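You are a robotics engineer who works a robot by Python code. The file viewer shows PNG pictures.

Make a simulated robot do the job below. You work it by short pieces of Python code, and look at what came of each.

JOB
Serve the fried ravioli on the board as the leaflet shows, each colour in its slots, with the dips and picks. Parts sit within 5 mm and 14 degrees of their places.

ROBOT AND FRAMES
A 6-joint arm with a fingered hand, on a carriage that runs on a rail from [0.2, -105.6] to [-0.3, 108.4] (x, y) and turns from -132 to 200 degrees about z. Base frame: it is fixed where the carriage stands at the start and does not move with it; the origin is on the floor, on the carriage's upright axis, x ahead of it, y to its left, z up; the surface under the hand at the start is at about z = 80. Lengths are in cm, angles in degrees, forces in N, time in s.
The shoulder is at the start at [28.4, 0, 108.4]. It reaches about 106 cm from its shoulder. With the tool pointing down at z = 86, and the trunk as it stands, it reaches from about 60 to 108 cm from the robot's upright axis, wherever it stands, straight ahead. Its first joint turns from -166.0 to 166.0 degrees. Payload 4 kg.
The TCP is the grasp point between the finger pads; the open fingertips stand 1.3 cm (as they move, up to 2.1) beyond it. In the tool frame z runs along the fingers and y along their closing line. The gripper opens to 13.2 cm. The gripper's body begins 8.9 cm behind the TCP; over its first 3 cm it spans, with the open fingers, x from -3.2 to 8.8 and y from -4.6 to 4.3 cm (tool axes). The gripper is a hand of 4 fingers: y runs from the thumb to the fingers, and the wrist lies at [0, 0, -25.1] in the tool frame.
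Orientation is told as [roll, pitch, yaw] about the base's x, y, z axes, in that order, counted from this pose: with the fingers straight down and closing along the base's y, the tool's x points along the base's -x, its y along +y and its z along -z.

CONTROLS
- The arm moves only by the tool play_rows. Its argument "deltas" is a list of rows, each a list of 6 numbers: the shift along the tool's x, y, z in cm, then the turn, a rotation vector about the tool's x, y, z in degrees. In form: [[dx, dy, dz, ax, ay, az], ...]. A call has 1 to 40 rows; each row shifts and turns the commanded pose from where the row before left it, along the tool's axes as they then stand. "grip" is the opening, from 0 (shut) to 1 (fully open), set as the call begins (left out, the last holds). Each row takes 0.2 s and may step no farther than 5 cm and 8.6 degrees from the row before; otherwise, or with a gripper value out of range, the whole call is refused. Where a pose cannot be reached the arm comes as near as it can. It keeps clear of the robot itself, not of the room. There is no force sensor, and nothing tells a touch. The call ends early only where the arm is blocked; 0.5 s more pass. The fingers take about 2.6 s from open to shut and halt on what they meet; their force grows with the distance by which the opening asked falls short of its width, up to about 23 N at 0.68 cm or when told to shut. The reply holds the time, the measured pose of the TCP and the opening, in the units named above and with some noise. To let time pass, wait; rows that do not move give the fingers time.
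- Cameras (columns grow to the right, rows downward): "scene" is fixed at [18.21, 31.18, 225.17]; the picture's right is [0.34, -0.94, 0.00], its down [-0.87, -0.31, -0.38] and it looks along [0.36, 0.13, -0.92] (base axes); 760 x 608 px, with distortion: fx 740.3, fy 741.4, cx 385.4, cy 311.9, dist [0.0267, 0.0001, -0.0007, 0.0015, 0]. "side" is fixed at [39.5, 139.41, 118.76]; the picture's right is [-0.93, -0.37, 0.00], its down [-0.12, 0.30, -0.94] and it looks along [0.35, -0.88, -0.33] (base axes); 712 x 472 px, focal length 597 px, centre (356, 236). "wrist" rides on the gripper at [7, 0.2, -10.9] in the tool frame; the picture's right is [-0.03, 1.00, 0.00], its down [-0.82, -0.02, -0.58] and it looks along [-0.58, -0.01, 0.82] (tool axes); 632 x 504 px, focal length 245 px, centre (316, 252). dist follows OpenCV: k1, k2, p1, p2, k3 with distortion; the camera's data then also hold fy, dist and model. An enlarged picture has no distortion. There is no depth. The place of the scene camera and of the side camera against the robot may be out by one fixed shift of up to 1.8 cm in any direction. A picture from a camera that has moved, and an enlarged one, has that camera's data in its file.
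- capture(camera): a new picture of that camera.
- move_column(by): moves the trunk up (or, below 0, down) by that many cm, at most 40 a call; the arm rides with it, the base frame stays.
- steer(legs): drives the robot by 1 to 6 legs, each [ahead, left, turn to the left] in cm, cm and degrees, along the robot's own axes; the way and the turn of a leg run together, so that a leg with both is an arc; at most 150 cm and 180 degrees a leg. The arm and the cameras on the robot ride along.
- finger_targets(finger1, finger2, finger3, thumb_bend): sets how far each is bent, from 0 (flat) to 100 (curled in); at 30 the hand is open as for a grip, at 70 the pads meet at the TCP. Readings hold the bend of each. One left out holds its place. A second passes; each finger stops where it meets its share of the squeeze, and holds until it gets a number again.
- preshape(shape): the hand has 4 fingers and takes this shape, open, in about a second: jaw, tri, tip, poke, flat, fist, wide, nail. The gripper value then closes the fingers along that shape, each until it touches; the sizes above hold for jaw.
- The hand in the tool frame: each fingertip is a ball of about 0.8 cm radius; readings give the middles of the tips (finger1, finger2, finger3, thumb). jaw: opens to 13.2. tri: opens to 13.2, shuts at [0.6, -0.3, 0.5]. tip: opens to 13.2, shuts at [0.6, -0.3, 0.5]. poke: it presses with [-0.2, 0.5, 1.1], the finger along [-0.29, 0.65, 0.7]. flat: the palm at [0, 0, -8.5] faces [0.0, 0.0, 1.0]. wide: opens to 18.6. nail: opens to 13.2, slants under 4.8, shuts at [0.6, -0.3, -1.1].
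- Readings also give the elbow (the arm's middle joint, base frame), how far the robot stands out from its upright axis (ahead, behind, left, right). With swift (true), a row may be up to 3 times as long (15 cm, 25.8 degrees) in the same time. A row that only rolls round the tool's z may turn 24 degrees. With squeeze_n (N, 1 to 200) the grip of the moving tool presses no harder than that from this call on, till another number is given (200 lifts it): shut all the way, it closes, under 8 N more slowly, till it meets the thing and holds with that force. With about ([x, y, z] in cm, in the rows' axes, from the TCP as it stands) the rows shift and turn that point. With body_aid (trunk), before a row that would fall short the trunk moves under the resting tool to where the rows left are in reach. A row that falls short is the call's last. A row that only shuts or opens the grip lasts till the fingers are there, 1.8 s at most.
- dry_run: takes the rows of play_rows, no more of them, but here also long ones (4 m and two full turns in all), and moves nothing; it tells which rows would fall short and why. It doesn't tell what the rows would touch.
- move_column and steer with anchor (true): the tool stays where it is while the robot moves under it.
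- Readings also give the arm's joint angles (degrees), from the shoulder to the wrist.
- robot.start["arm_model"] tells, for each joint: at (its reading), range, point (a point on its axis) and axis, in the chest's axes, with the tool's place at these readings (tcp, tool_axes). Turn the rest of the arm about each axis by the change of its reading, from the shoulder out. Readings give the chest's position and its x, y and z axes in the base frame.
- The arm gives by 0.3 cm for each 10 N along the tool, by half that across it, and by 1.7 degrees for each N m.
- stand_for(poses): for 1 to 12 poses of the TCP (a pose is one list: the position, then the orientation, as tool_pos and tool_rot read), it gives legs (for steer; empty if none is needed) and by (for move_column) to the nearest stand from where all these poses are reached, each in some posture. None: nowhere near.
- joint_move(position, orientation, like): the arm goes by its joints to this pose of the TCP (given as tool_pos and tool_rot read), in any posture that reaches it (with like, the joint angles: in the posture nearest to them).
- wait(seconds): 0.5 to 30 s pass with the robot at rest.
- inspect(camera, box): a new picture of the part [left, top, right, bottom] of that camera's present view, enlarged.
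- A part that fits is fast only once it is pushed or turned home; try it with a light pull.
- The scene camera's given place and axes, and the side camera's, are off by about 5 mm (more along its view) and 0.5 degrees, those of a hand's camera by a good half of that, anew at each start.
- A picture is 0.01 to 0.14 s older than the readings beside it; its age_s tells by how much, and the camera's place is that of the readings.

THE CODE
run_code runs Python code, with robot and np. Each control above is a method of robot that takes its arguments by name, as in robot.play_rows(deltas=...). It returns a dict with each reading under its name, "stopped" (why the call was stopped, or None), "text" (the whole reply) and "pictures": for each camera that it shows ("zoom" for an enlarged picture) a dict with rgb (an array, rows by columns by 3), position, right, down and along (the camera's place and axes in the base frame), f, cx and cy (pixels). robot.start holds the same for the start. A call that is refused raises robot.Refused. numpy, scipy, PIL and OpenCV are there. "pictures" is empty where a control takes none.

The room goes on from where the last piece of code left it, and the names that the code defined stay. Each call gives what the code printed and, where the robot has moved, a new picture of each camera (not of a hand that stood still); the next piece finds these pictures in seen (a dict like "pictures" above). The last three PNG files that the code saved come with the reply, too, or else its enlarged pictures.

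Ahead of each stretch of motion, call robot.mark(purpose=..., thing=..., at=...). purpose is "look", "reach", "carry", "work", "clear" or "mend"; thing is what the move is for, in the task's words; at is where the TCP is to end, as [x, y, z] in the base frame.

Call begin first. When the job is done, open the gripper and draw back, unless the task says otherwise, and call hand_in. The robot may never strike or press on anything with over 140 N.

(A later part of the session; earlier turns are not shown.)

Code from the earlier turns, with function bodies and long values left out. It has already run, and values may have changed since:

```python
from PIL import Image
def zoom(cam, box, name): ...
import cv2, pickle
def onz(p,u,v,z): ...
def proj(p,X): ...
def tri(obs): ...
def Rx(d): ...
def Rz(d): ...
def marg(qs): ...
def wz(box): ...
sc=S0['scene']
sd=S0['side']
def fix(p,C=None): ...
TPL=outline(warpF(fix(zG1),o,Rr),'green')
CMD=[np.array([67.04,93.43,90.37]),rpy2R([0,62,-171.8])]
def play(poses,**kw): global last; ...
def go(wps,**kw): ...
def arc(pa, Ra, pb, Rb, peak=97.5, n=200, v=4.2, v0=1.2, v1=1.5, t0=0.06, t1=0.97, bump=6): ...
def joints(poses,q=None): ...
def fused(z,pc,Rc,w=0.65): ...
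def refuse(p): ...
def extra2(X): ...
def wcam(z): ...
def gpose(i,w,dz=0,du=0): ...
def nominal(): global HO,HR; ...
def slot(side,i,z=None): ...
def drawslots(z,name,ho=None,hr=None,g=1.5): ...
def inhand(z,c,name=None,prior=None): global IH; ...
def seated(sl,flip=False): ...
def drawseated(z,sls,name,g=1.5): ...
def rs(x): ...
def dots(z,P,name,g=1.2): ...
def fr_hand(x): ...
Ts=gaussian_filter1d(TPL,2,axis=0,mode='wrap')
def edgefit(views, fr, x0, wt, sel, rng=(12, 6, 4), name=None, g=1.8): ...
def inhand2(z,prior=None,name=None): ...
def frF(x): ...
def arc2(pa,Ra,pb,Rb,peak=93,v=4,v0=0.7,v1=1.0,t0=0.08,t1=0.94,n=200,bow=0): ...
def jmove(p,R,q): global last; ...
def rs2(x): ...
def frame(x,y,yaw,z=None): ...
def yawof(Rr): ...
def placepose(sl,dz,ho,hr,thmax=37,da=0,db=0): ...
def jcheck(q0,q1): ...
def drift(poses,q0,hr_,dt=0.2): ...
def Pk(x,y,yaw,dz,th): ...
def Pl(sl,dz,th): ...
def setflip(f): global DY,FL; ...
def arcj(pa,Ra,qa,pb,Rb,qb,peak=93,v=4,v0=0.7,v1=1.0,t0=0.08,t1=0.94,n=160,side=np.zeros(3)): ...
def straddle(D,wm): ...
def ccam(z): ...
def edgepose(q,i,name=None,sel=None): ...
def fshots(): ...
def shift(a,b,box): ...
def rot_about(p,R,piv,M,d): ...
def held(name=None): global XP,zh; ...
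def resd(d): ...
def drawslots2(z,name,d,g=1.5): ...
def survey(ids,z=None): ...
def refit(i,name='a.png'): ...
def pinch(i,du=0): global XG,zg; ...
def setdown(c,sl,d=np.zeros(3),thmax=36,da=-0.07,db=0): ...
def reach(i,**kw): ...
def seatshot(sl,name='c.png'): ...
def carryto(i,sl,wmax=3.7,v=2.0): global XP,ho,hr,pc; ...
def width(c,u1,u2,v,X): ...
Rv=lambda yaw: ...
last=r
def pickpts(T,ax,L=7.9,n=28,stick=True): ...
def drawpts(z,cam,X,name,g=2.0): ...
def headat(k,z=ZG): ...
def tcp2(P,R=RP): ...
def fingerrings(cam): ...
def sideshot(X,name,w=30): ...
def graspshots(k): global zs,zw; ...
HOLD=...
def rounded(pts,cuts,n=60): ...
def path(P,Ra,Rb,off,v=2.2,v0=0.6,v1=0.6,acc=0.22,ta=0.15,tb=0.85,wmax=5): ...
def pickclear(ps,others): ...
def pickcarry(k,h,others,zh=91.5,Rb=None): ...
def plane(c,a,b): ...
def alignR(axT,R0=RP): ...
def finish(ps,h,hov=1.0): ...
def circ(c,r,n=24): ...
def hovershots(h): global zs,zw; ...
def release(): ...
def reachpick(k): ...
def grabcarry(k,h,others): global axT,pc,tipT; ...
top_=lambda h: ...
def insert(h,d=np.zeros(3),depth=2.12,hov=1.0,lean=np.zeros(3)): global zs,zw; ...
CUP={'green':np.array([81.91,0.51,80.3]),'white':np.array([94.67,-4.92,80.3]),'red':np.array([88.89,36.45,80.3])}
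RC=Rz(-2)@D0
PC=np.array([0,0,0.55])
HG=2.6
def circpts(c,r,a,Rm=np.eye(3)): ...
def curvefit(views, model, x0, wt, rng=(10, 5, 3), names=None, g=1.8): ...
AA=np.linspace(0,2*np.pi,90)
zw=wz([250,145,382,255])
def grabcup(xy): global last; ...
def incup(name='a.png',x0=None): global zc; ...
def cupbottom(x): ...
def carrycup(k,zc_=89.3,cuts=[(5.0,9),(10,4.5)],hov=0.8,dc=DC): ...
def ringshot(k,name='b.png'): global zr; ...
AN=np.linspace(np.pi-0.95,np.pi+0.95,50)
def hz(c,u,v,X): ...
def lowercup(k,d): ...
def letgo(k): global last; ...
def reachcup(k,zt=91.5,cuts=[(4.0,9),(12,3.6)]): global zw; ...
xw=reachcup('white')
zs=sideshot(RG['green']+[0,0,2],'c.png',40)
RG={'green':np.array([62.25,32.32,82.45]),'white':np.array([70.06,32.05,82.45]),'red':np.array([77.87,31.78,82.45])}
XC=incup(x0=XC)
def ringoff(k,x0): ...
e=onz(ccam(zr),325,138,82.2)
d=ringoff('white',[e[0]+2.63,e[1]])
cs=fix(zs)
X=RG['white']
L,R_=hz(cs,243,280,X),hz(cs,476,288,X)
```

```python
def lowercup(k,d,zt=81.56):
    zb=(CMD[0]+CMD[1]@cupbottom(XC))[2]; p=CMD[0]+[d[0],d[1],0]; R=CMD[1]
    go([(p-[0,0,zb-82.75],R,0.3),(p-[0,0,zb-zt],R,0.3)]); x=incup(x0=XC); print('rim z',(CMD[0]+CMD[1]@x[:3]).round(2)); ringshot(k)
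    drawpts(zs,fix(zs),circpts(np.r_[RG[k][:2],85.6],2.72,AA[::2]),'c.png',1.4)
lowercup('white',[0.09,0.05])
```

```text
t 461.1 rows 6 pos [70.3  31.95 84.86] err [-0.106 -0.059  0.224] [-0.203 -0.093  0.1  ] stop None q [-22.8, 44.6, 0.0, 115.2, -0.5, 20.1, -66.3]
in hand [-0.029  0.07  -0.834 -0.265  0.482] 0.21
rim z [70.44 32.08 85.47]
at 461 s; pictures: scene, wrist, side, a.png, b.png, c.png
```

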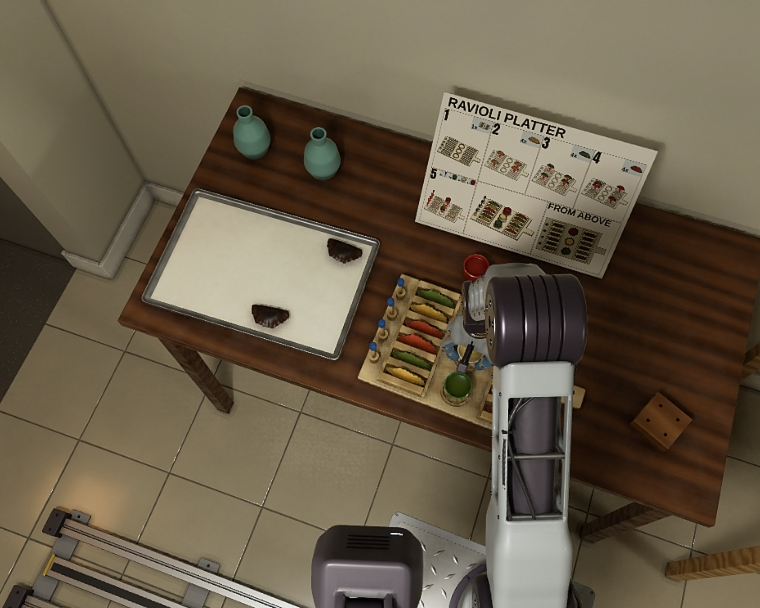

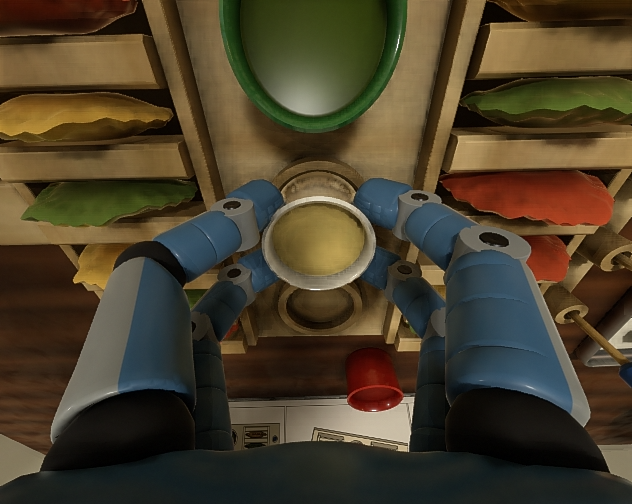

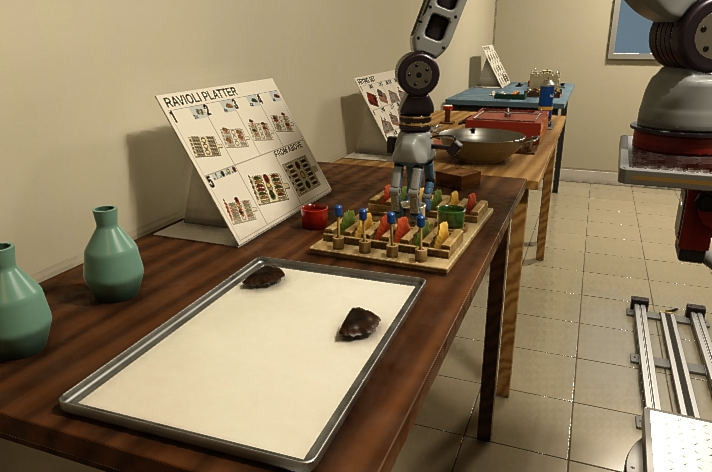

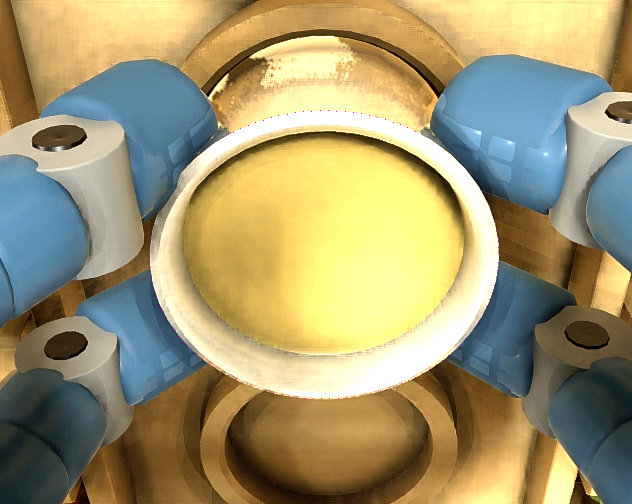

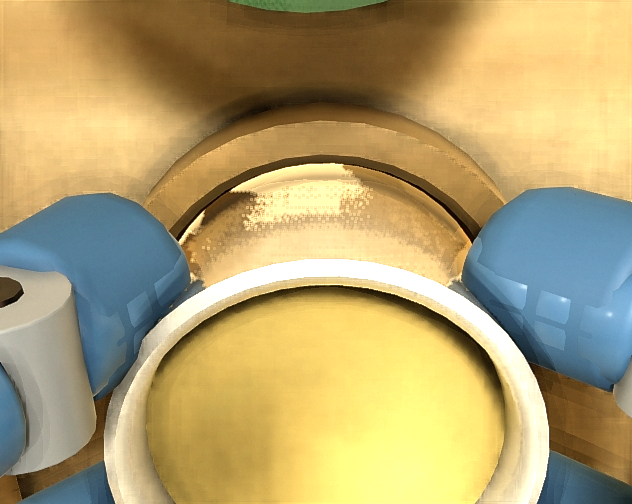

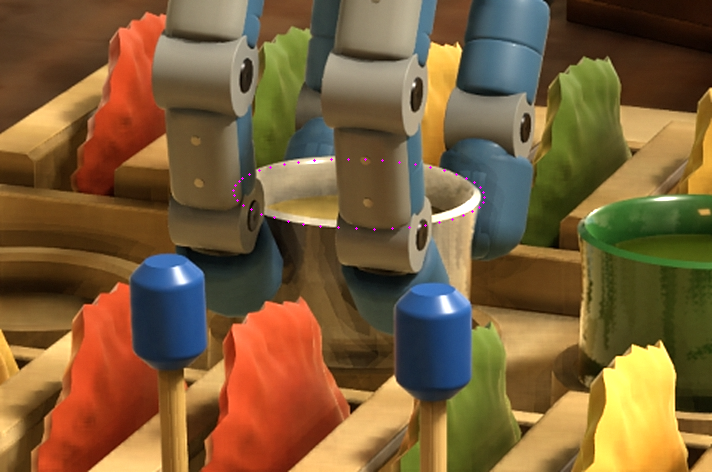

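```python
print('leaflet foot',[onz(fix(sc),u,v,80.5).round(1) for u,v in ((417,221),(500,245),(600,276))])
CUP['red']=np.array([88.89+0.15,36.45,80.3])
letgo('white'); xr_=reachcup('red',zt=90.8,cuts=[(3.8,7),(8,3.2)])
zs=sideshot(CUP['red']+[0,0,6],'c.png',60)
```

```text
leaflet foot [array([96.9, 52.1, 80.5]), array([97.3, 33.2, 80.5]), array([97.2, 11. , 80.5])]
462.6 6.19 [70.14, 31.98, 84.64] None
11 21.0 32.0 [-20.  59.   0.  74.  -0.  47. -69.]
t 465.2 rows 11 pos [88.97 36.48 87.31] err [-0.17 -0.01 -0.14] [-0.203 -0.093  0.1  ] stop None q [-20.6, 58.6, 0.0, 74.3, -0.3, 47.1, -68.8]
rim [89.176 36.49  84.2    2.731] 0.25 cmd [89.14 36.49 87.45]
at 465 s; pictures: scene, wrist, side, a.png, c.png
```

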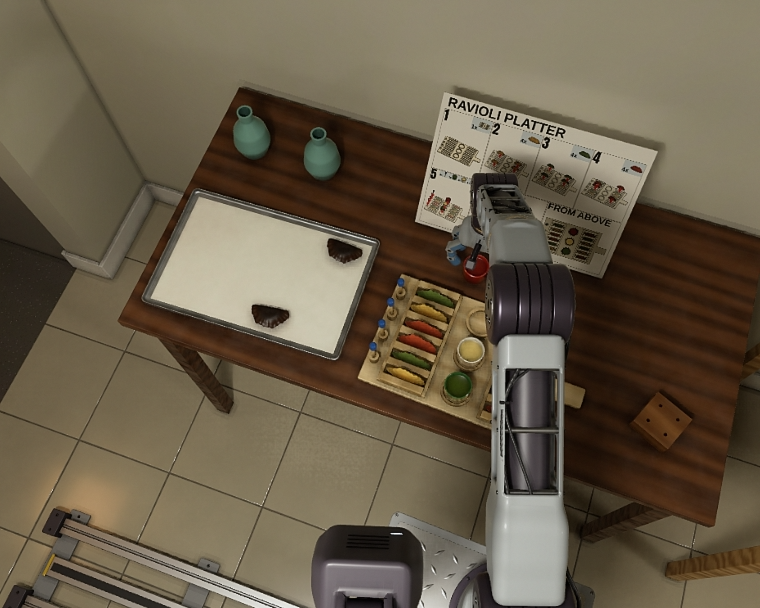

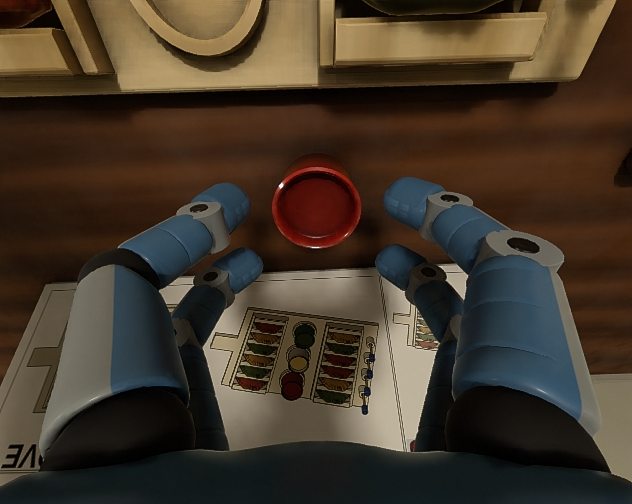

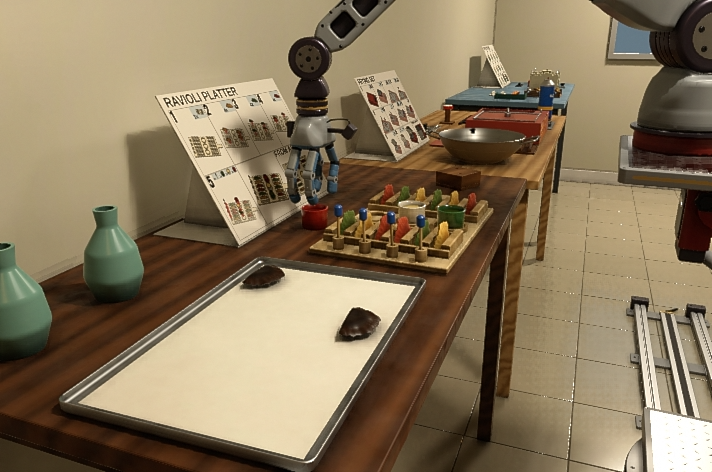

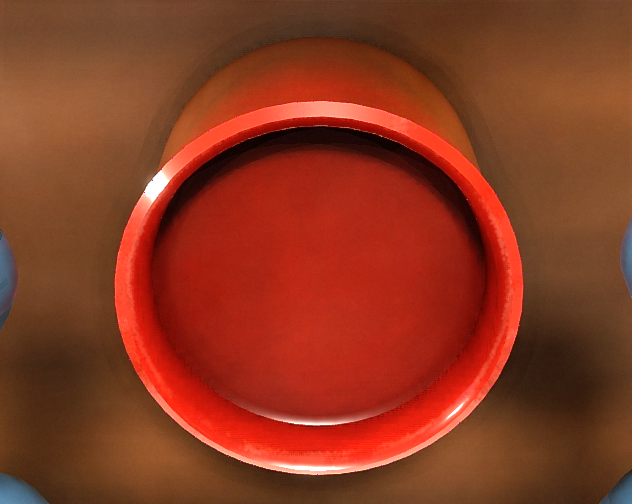

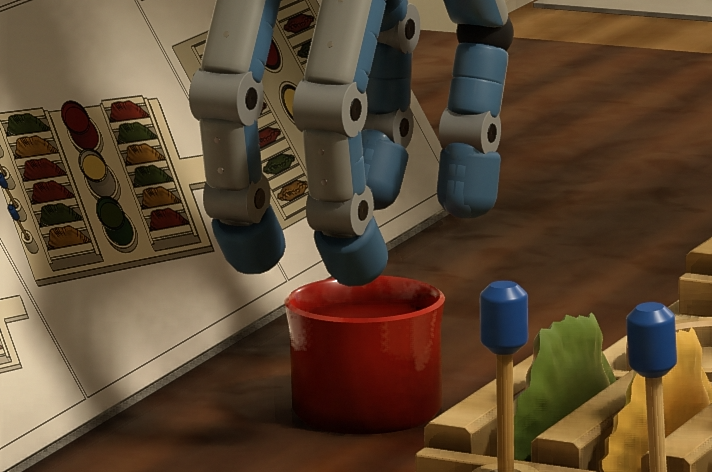

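```python
grabcup(xr_[:2]); XC=incup()
assert 3.0<last['opening']<4.1 and np.abs(XC[:2]).max()<0.4 and np.abs(XC[3:]).max()<2.5
carrycup('red',zc_=86.5,cuts=[(3.8,5.5),(5.5,2.9)],hov=0.75,dc=np.array([0.33,0.05,0])); XC=incup(x0=XC); ringshot('red')
d=ringoff('red',RG['red'][:2]+[0.33,0.05]); print('d',d)
```

```text
t 466.9 rows 6 pos [89.19 36.43 83.49] err [ 0.014 -0.06   0.04 ] [-0.203 -0.093  0.1  ] stop None q [-20.5, 62.3, 0.0, 73.2, -0.3, 44.5, -68.8]
469.3 3.56 [[1.78, 2.59, 0.52], [-1.79, 2.58, 0.45], [-1.78, -2.52, 0.49], [1.86, -2.58, 0.48]] None
in hand [-0.021  0.03  -0.8   -0.645  4.075] 0.42
Traceback (most recent call last):
  File "code147", line 2, in <module>
    assert 3.0<last['opening']<4.1 and np.abs(XC[:2]).max()<0.4 and np.abs(XC[3:]).max()<2.5
           ^^^^^^^^^^^^^^^^^^^^^^^^^^^^^^^^^^^^^^^^^^^^^^^^^^^^^^^^^^^^^^^^^^^^^^^^^^^^^^^^^
AssertionError
at 469 s; pictures: scene, wrist, side, a.png
```

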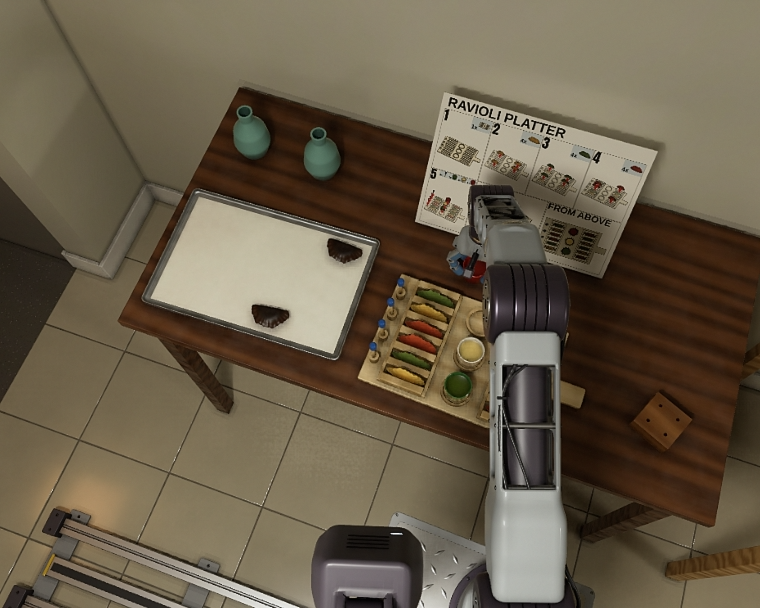

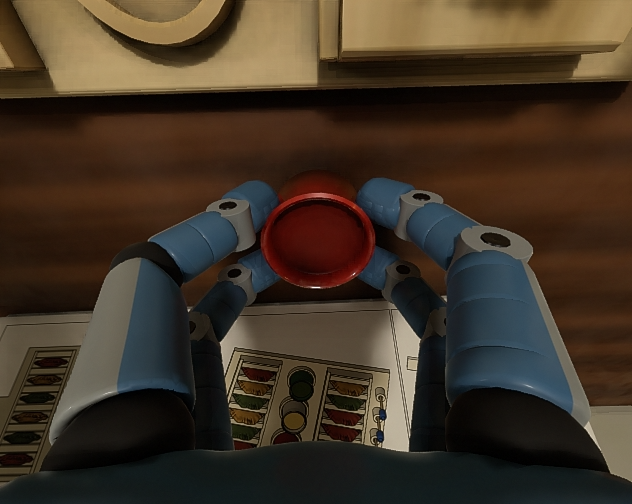

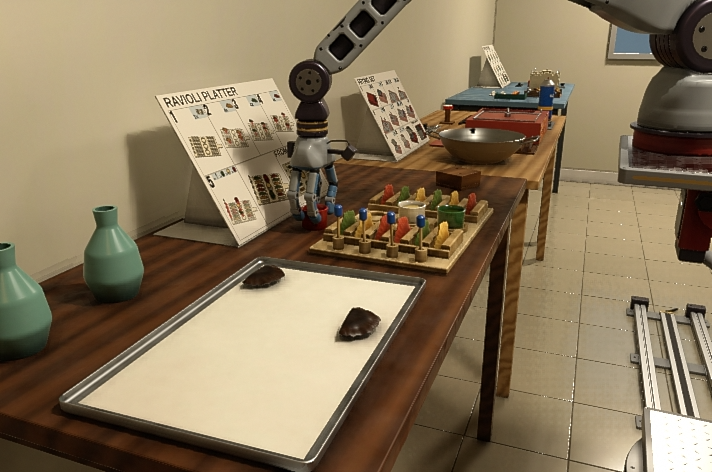

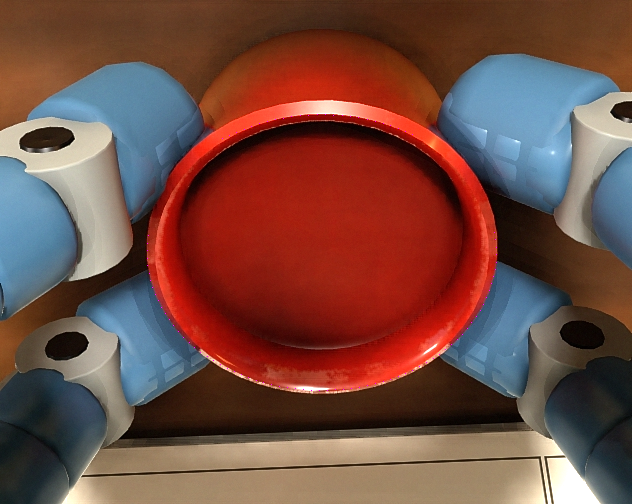

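```python
XC=incup(x0=[0.12,0.02,-0.8,0,0])
assert np.abs(XC[:2]).max()<0.4 and np.abs(XC[3:]).max()<2.5
carrycup('red',zc_=86.5,cuts=[(3.8,5.5),(5.5,2.9)],hov=0.75,dc=np.array([0.33,0.05,0])); XC=incup(x0=XC); ringshot('red')
d=ringoff('red',RG['red'][:2]+[0.33,0.05]); print('d',d)
```

```text
in hand [ 0.1    0.037 -0.809 -0.343  0.066] 0.16
rows 17 q6min 31.0 marg 46.0 lowest over racks None
t 473.1 rows 17 pos [78.16 31.73 86.24] err [-0.142 -0.036 -0.051] [-0.303 -0.089 -0.1  ] stop None q [-19.7, 48.1, 0.0, 101.5, -0.4, 30.4, -69.6]
3.56 [[1.78, 2.59, 0.52], [-1.79, 2.58, 0.45], [-1.78, -2.52, 0.49], [1.86, -2.58, 0.48]]
in hand [ 0.104  0.027 -0.826 -0.501 -0.207] 0.18
ring [78.143 31.806 82.2    2.63 ] 0.27
cup bottom [78.205 31.909 83.417  2.5  ] 0.56 by rim [78.215 31.83  83.217]
d [-0.062 -0.103]
at 473 s; pictures: scene, wrist, side, c.png, a.png, b.png
```

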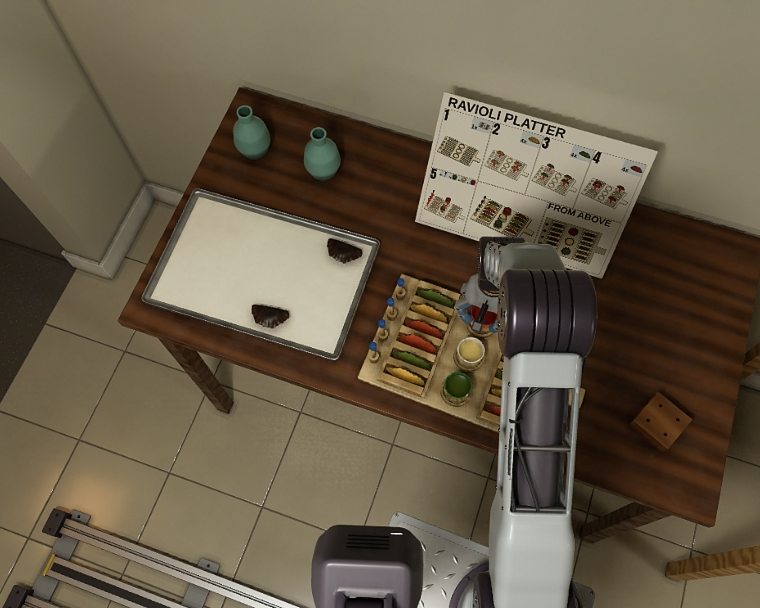

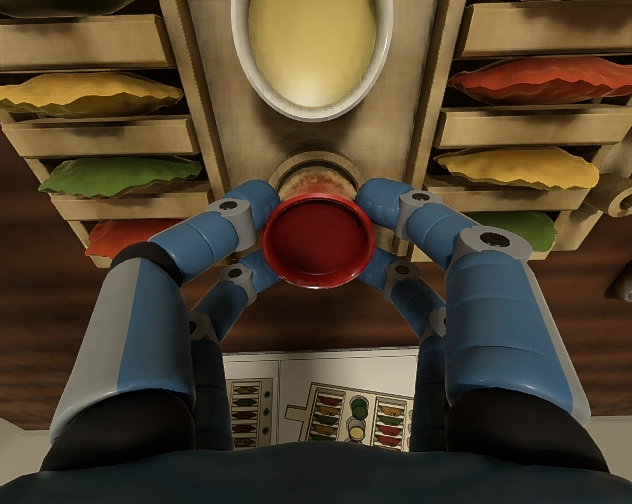

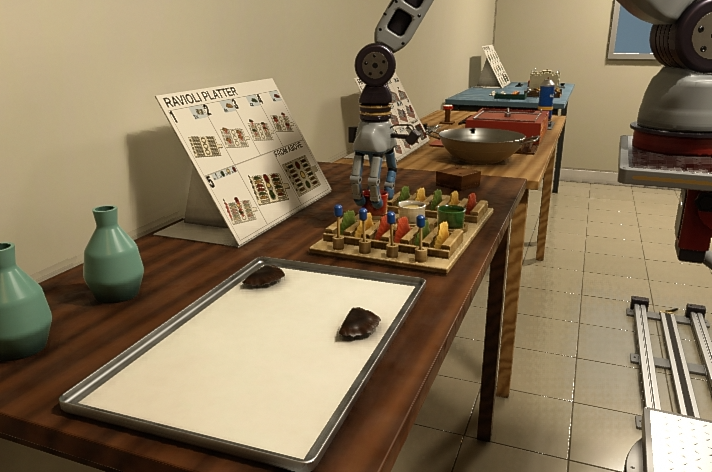

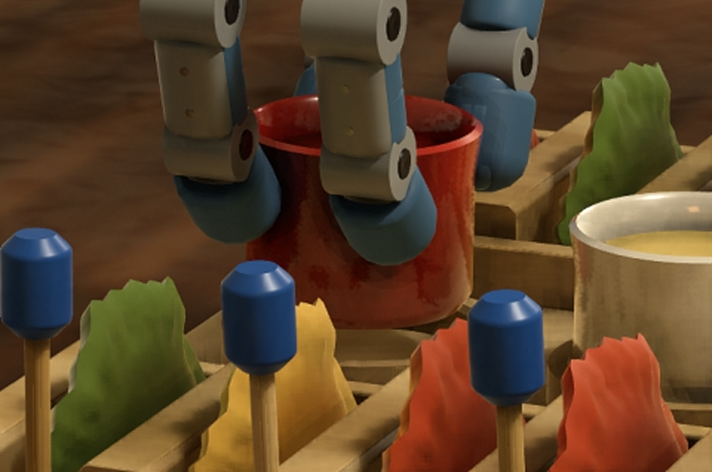

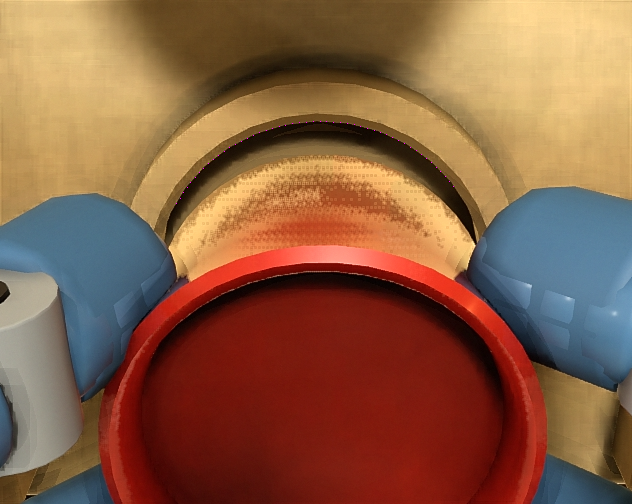

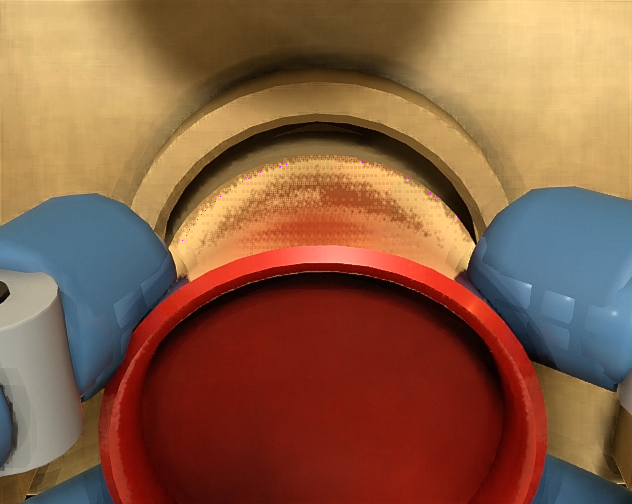

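```python
lowercup('red',[-0.04,-0.03],zt=81.58)
```

```text
t 474.8 rows 6 pos [78.17 31.78 84.85] err [-0.092  0.044  0.196] [-0.203 -0.093 -0.1  ] stop None q [-19.7, 49.8, 0.0, 101.1, -0.4, 29.1, -69.6]
in hand [ 0.096  0.045 -0.847 -0.431  0.638] 0.3
rim z [78.17 31.78 85.5 ]
at 475 s; pictures: scene, wrist, side, a.png, b.png, c.png
```

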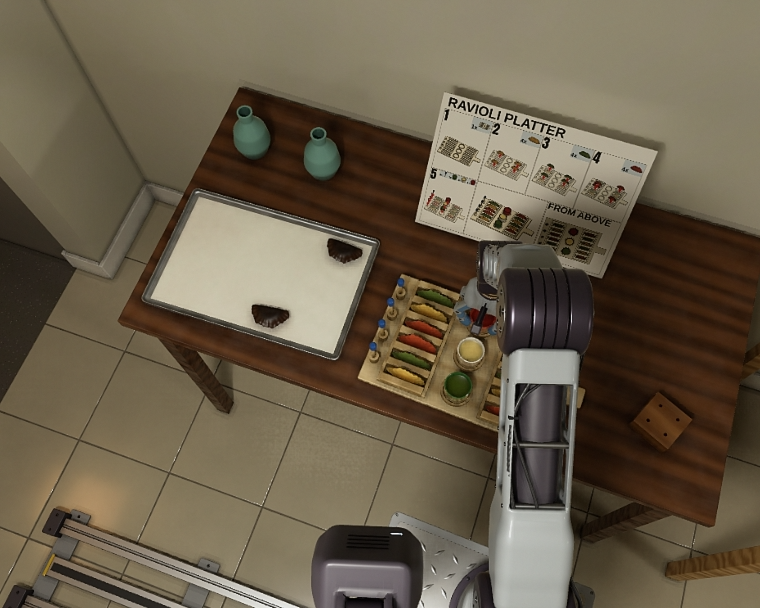

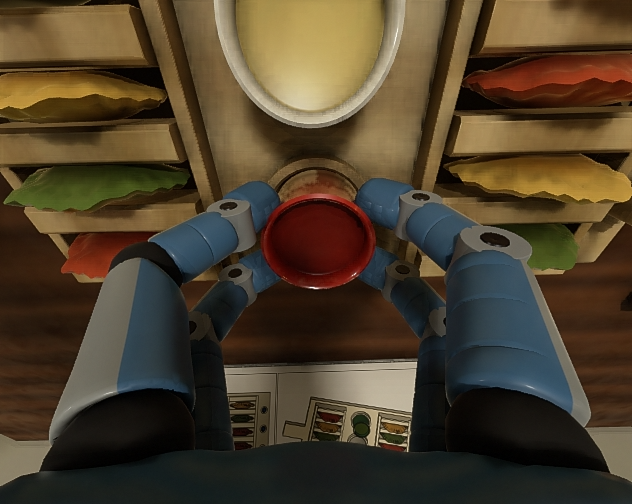

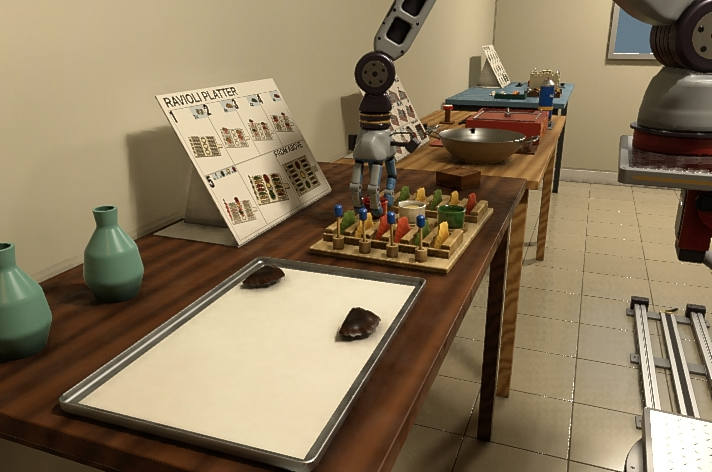

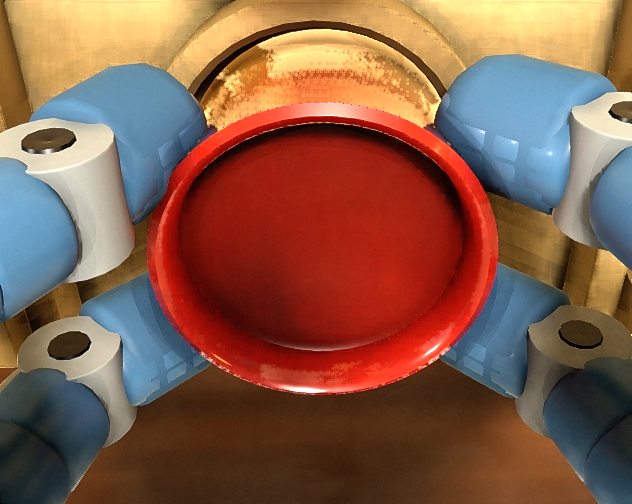

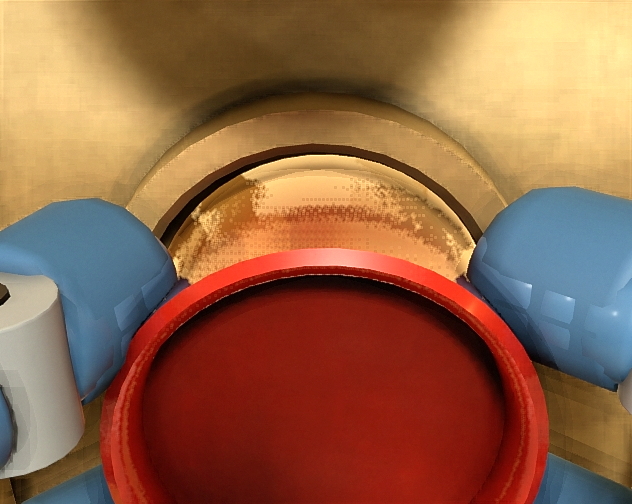

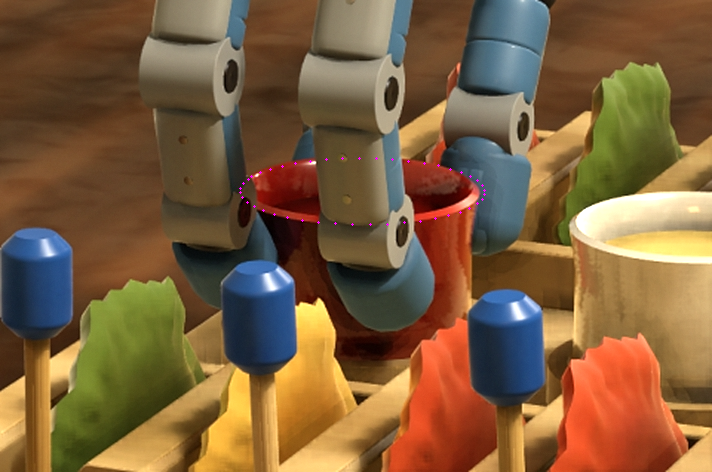

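```python
letgo('red')
Pa=CMD[0]+CMD[1]@PC; Pb=np.array([70,3,102.])
robot.mark(purpose="clear",thing="platter",at=(Pb-RC@PC).tolist())
P=rounded([Pa,np.r_[Pa[:2],98],Pb],[(9,14)]); ps=path(P,CMD[1],RC,PC,v=3.8,v0=0.9,v1=1.2,acc=0.4); Q=joints(ps); print(Q[:,5].min(),marg(Q).min())
k=next(i for i,(p,R) in enumerate(ps) if p[2]>90.5)+1
play(ps[:k]); play(ps[k:],grip=0.75); print(last['opening'])
zF=zoom('scene',[350,255,600,455],'a.png'); zL=zoom('scene',[525,205,615,277],'b.png'); zS=zoom('side',[305,165,495,291],'c.png')
```

```text
476.2 6.17 [78.29, 31.86, 84.6] None
30.093716591341888 29.44133327658477
t 477.7 rows 4 pos [77.84 31.11 92.99] err [-0.251 -0.028 -0.047] [-0.103 -0.097  0.1  ] stop None q [-19.2, 40.7, 0.0, 102.9, -0.3, 36.4, -70.2]
t 480.3 rows 10 pos [ 69.94   3.02 102.71] err [-0.06  0.02  0.16] [-0.103 -0.097  0.1  ] stop None q [12.1, 22.5, 0.0, 117.7, -0.2, 39.7, -101.6]
13.73
at 480 s; pictures: scene, wrist, side, a.png, b.png, c.png
```

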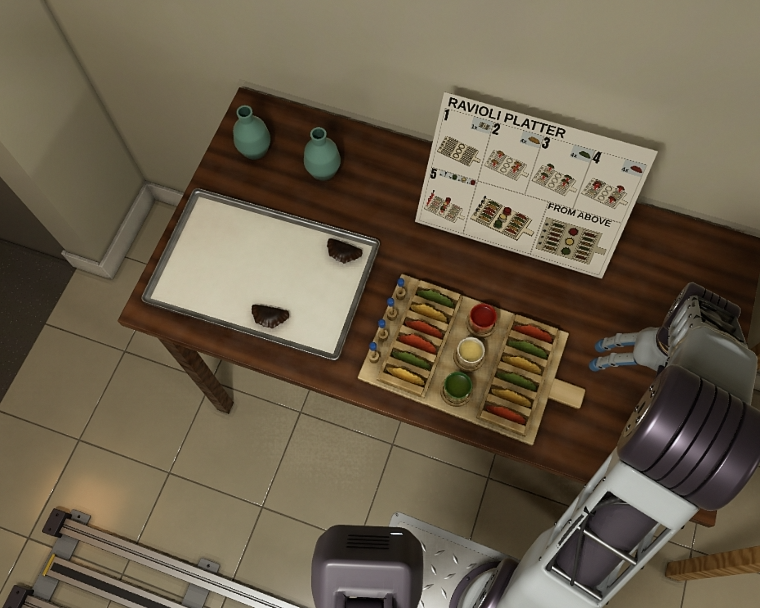

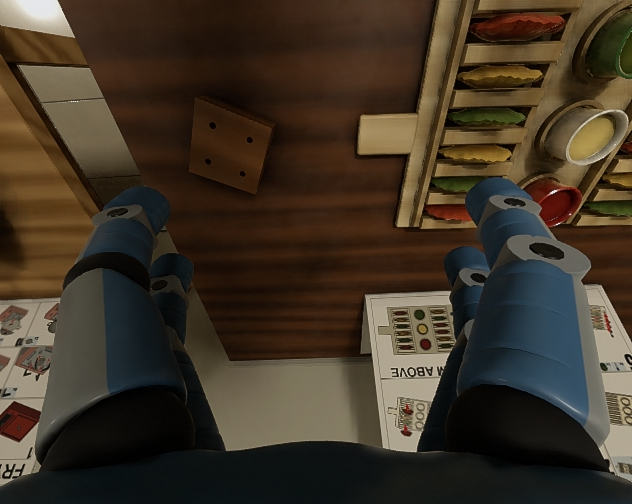

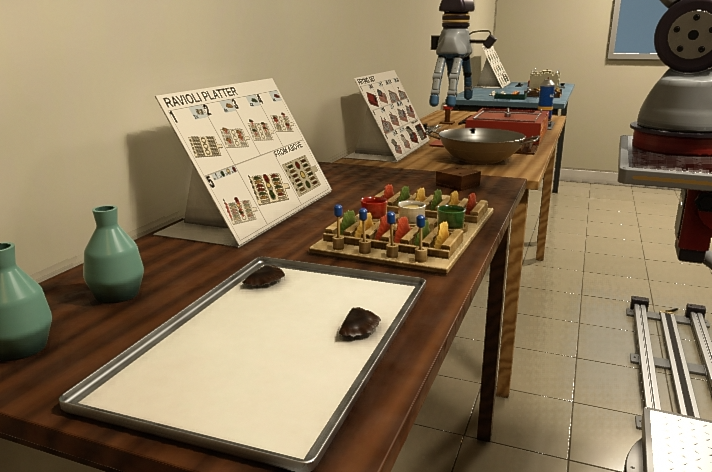

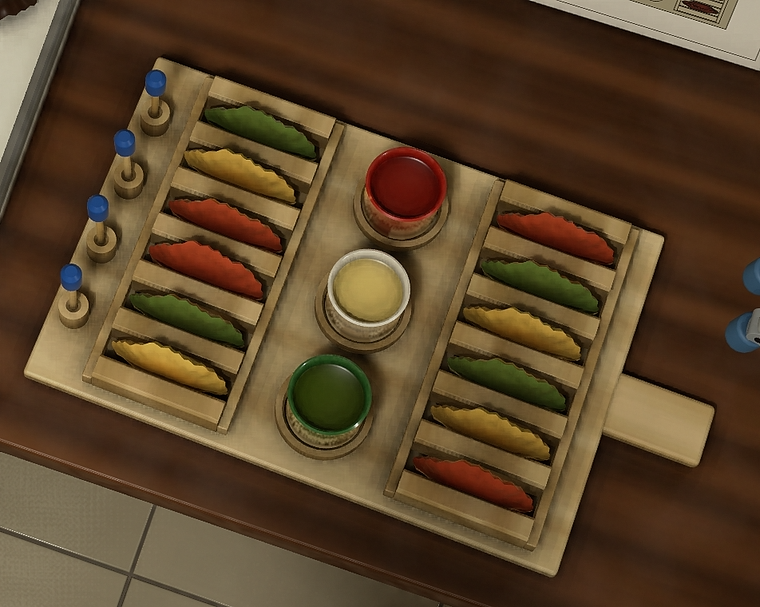

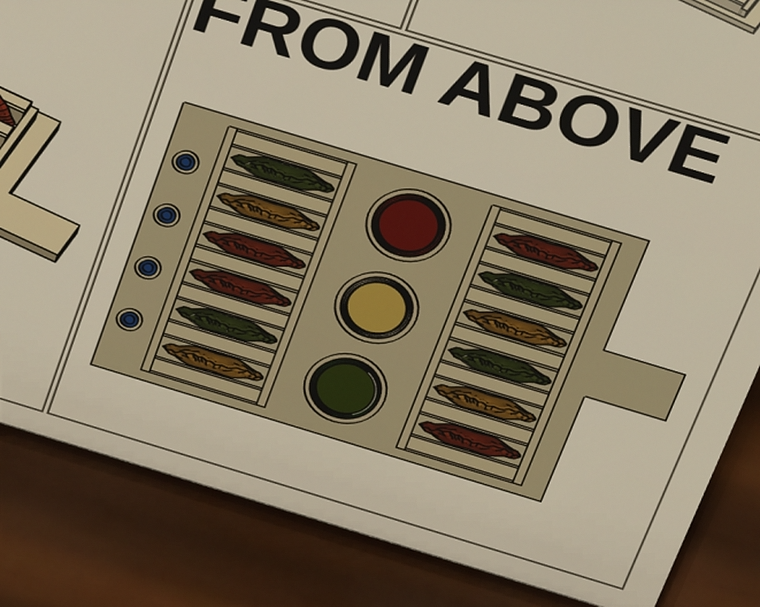

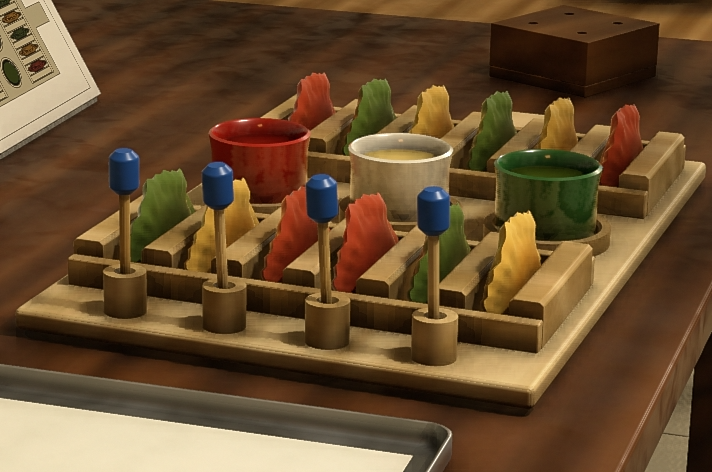

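```python
tiles=[]
for sl in [(s,i) for s in 'LR' for i in range(1,7)]:
    u,v_=proj(fix(sc),slot(*sl))[0]; z1=fix(robot.inspect(camera='scene',box=[int(u-45),int(v_-36),int(u+45),int(v_+36)])['pictures']['zoom'])
    u,v_=proj(fix(sd),slot(*sl,85))[0]; z2=fix(robot.inspect(camera='side',box=[int(u-40),int(v_-27),int(u+40),int(v_+26)])['pictures']['zoom'])
    o,Rr=seated(sl); o=o+[0,0,0.1]
    fr=lambda x:(o+Rr@np.array([x[0],x[1],x[2]]),Rr@Rz(x[3])@Rx(x[4]))
    x,med=edgefit([z1,z2],fr,np.zeros(5),np.array([3,3,12,.3,.3]),Ts[:,1]>2.6,rng=(12,6,4))
    oo,RR=fr(x); print(sl,'along,up,across,roll,lean',x.round(2),round(med,2))
    im=np.clip(z2['rgb'].astype(float)*1.5,0,255).astype(np.uint8)
    for uv in proj(z2,o+TPL[TPL[:,1]>2.3]@Rr[:,:2].T)[::6]: cv2.circle(im,tuple(uv.round().astype(int).tolist()),1,(255,0,255),-1)
    tiles.append(im[120:340,250:460])
Image.fromarray(np.vstack([np.hstack(tiles[:6]),np.hstack(tiles[6:])])).save('a.png')
zA=zoom('scene',[345,270,470,370],'b.png'); zB=zoom('side',[325,192,445,272],'c.png')
```

```text
('L', 1) along,up,across,roll,lean [ 0.03  0.11  0.12 -2.74 -4.17] 1.03
('L', 2) along,up,across,roll,lean [-0.29  0.2  -0.21 -4.75  0.06] 0.71
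('L', 3) along,up,across,roll,lean [ 0.08  0.08 -0.07 -3.51 -1.33] 0.8
('L', 4) along,up,across,roll,lean [ 0.01  0.22 -0.15 -2.46 -3.21] 0.65
('L', 5) along,up,across,roll,lean [ 0.02  0.16 -0.31 -5.41  2.68] 0.73
('L', 6) along,up,across,roll,lean [-0.17  0.29  0.3  -4.75 -6.57] 0.98
('R', 1) along,up,across,roll,lean [ 0.23  0.07 -0.   -0.02 -2.45] 0.76
('R', 2) along,up,across,roll,lean [ 0.1   0.17 -0.11 -3.96  0.94] 0.98
('R', 3) along,up,across,roll,lean [-0.04  0.17 -0.17 -4.01  0.68] 0.96
('R', 4) along,up,across,roll,lean [ 0.04  0.18 -0.25 -3.81  2.6 ] 0.78
('R', 5) along,up,across,roll,lean [ 0.06  0.19 -0.32 -3.88  2.56] 0.8
('R', 6) along,up,across,roll,lean [ 0.05  0.15 -0.11 -4.07  0.15] 0.96
at 480 s; pictures: a.png, b.png, c.png
```

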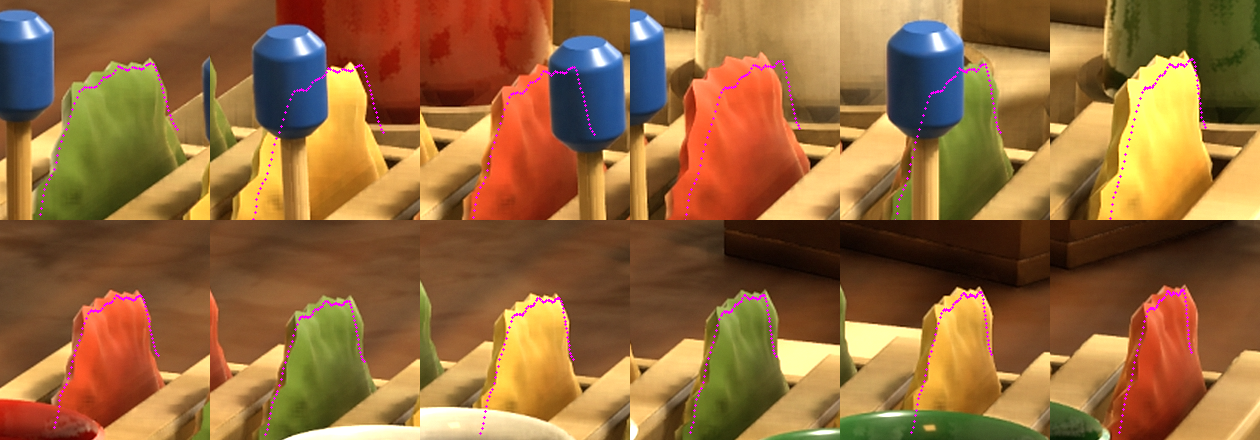

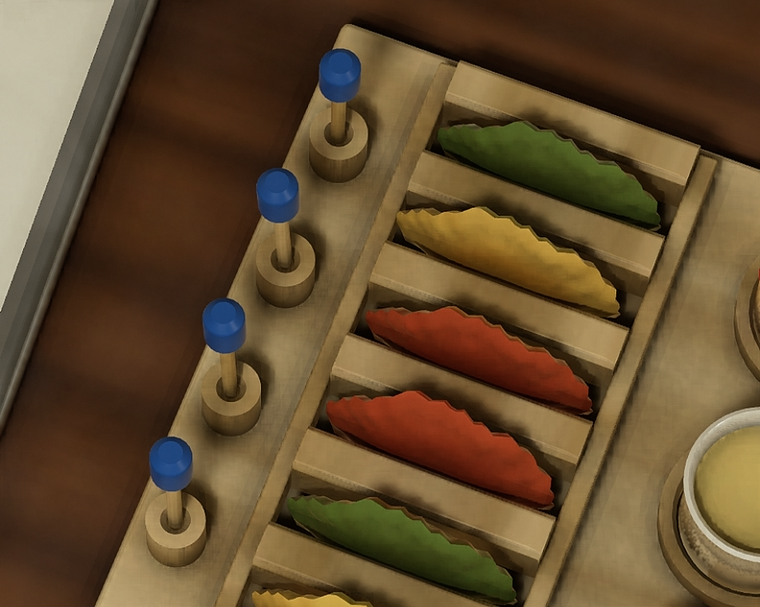

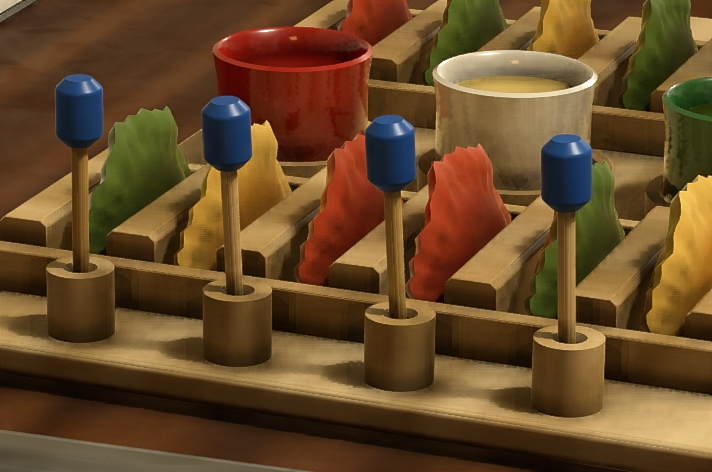

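```python
for h,a,b in zip((4,3,2,1),[(341,63),(278,182),(224,312),(171,450)],[(79,77),(226,100),(390,119),(567,139)]):
    X,e=tri([(fix(zA),*a),(fix(zB),*b)]); print(h,X.round(2),e,'head off axis',np.linalg.norm(X[:2]-HOLD[h][:2]).round(2))
n=robot.capture(camera='scene')['pictures']['scene']['rgb']; s=robot.start['pictures']['scene']['rgb']
Image.fromarray(cv2.resize(np.vstack([s[80:470,100:760],n[80:470,100:760]]),None,fx=1.4,fy=1.4)).save('a.png')
```

```text
4 [78.16 49.55 89.42] [0.0, 0.0] head off axis 0.02
3 [73.42 50.11 89.39] [0.01, 0.01] head off axis 0.44
2 [68.52 50.24 89.4 ] [0.02, 0.02] head off axis 0.49
1 [63.47 50.24 89.39] [0.04, 0.04] head off axis 0.34
at 480 s; pictures: a.png
```

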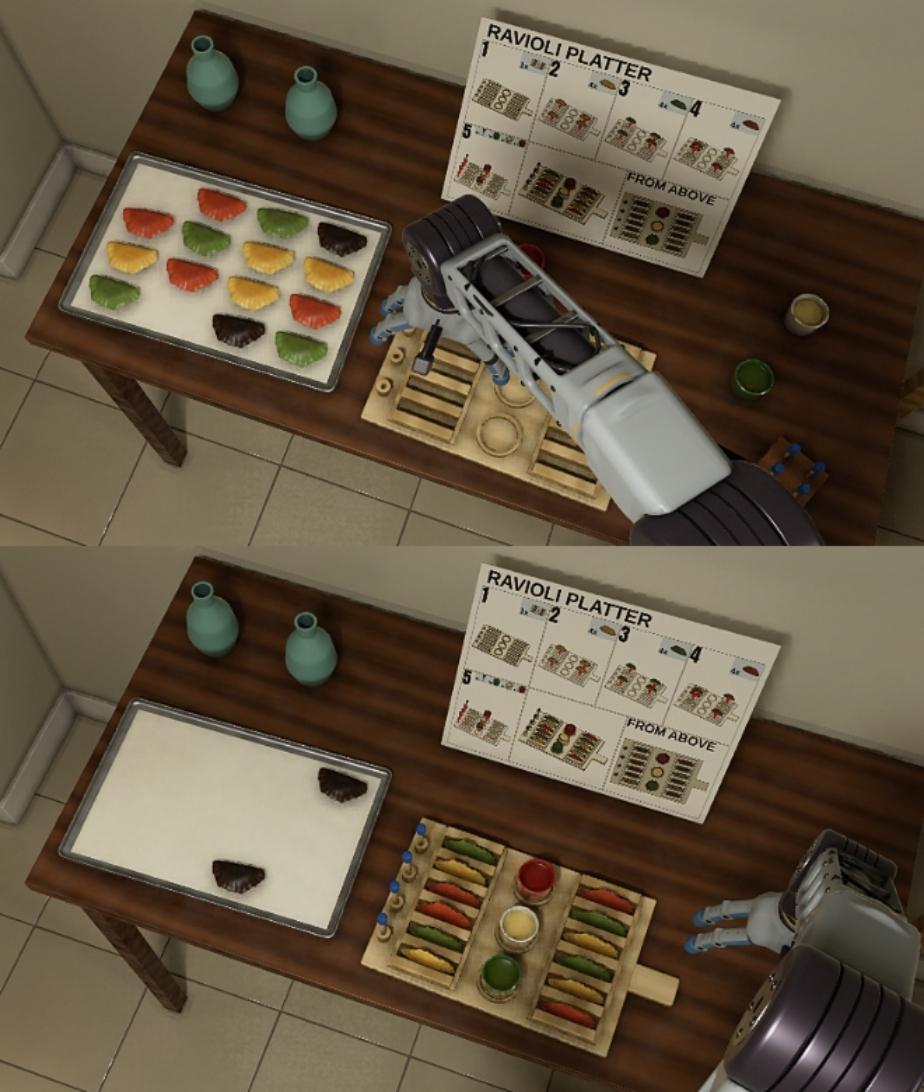

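Request:
hand_in()

```text
Handed in.
```

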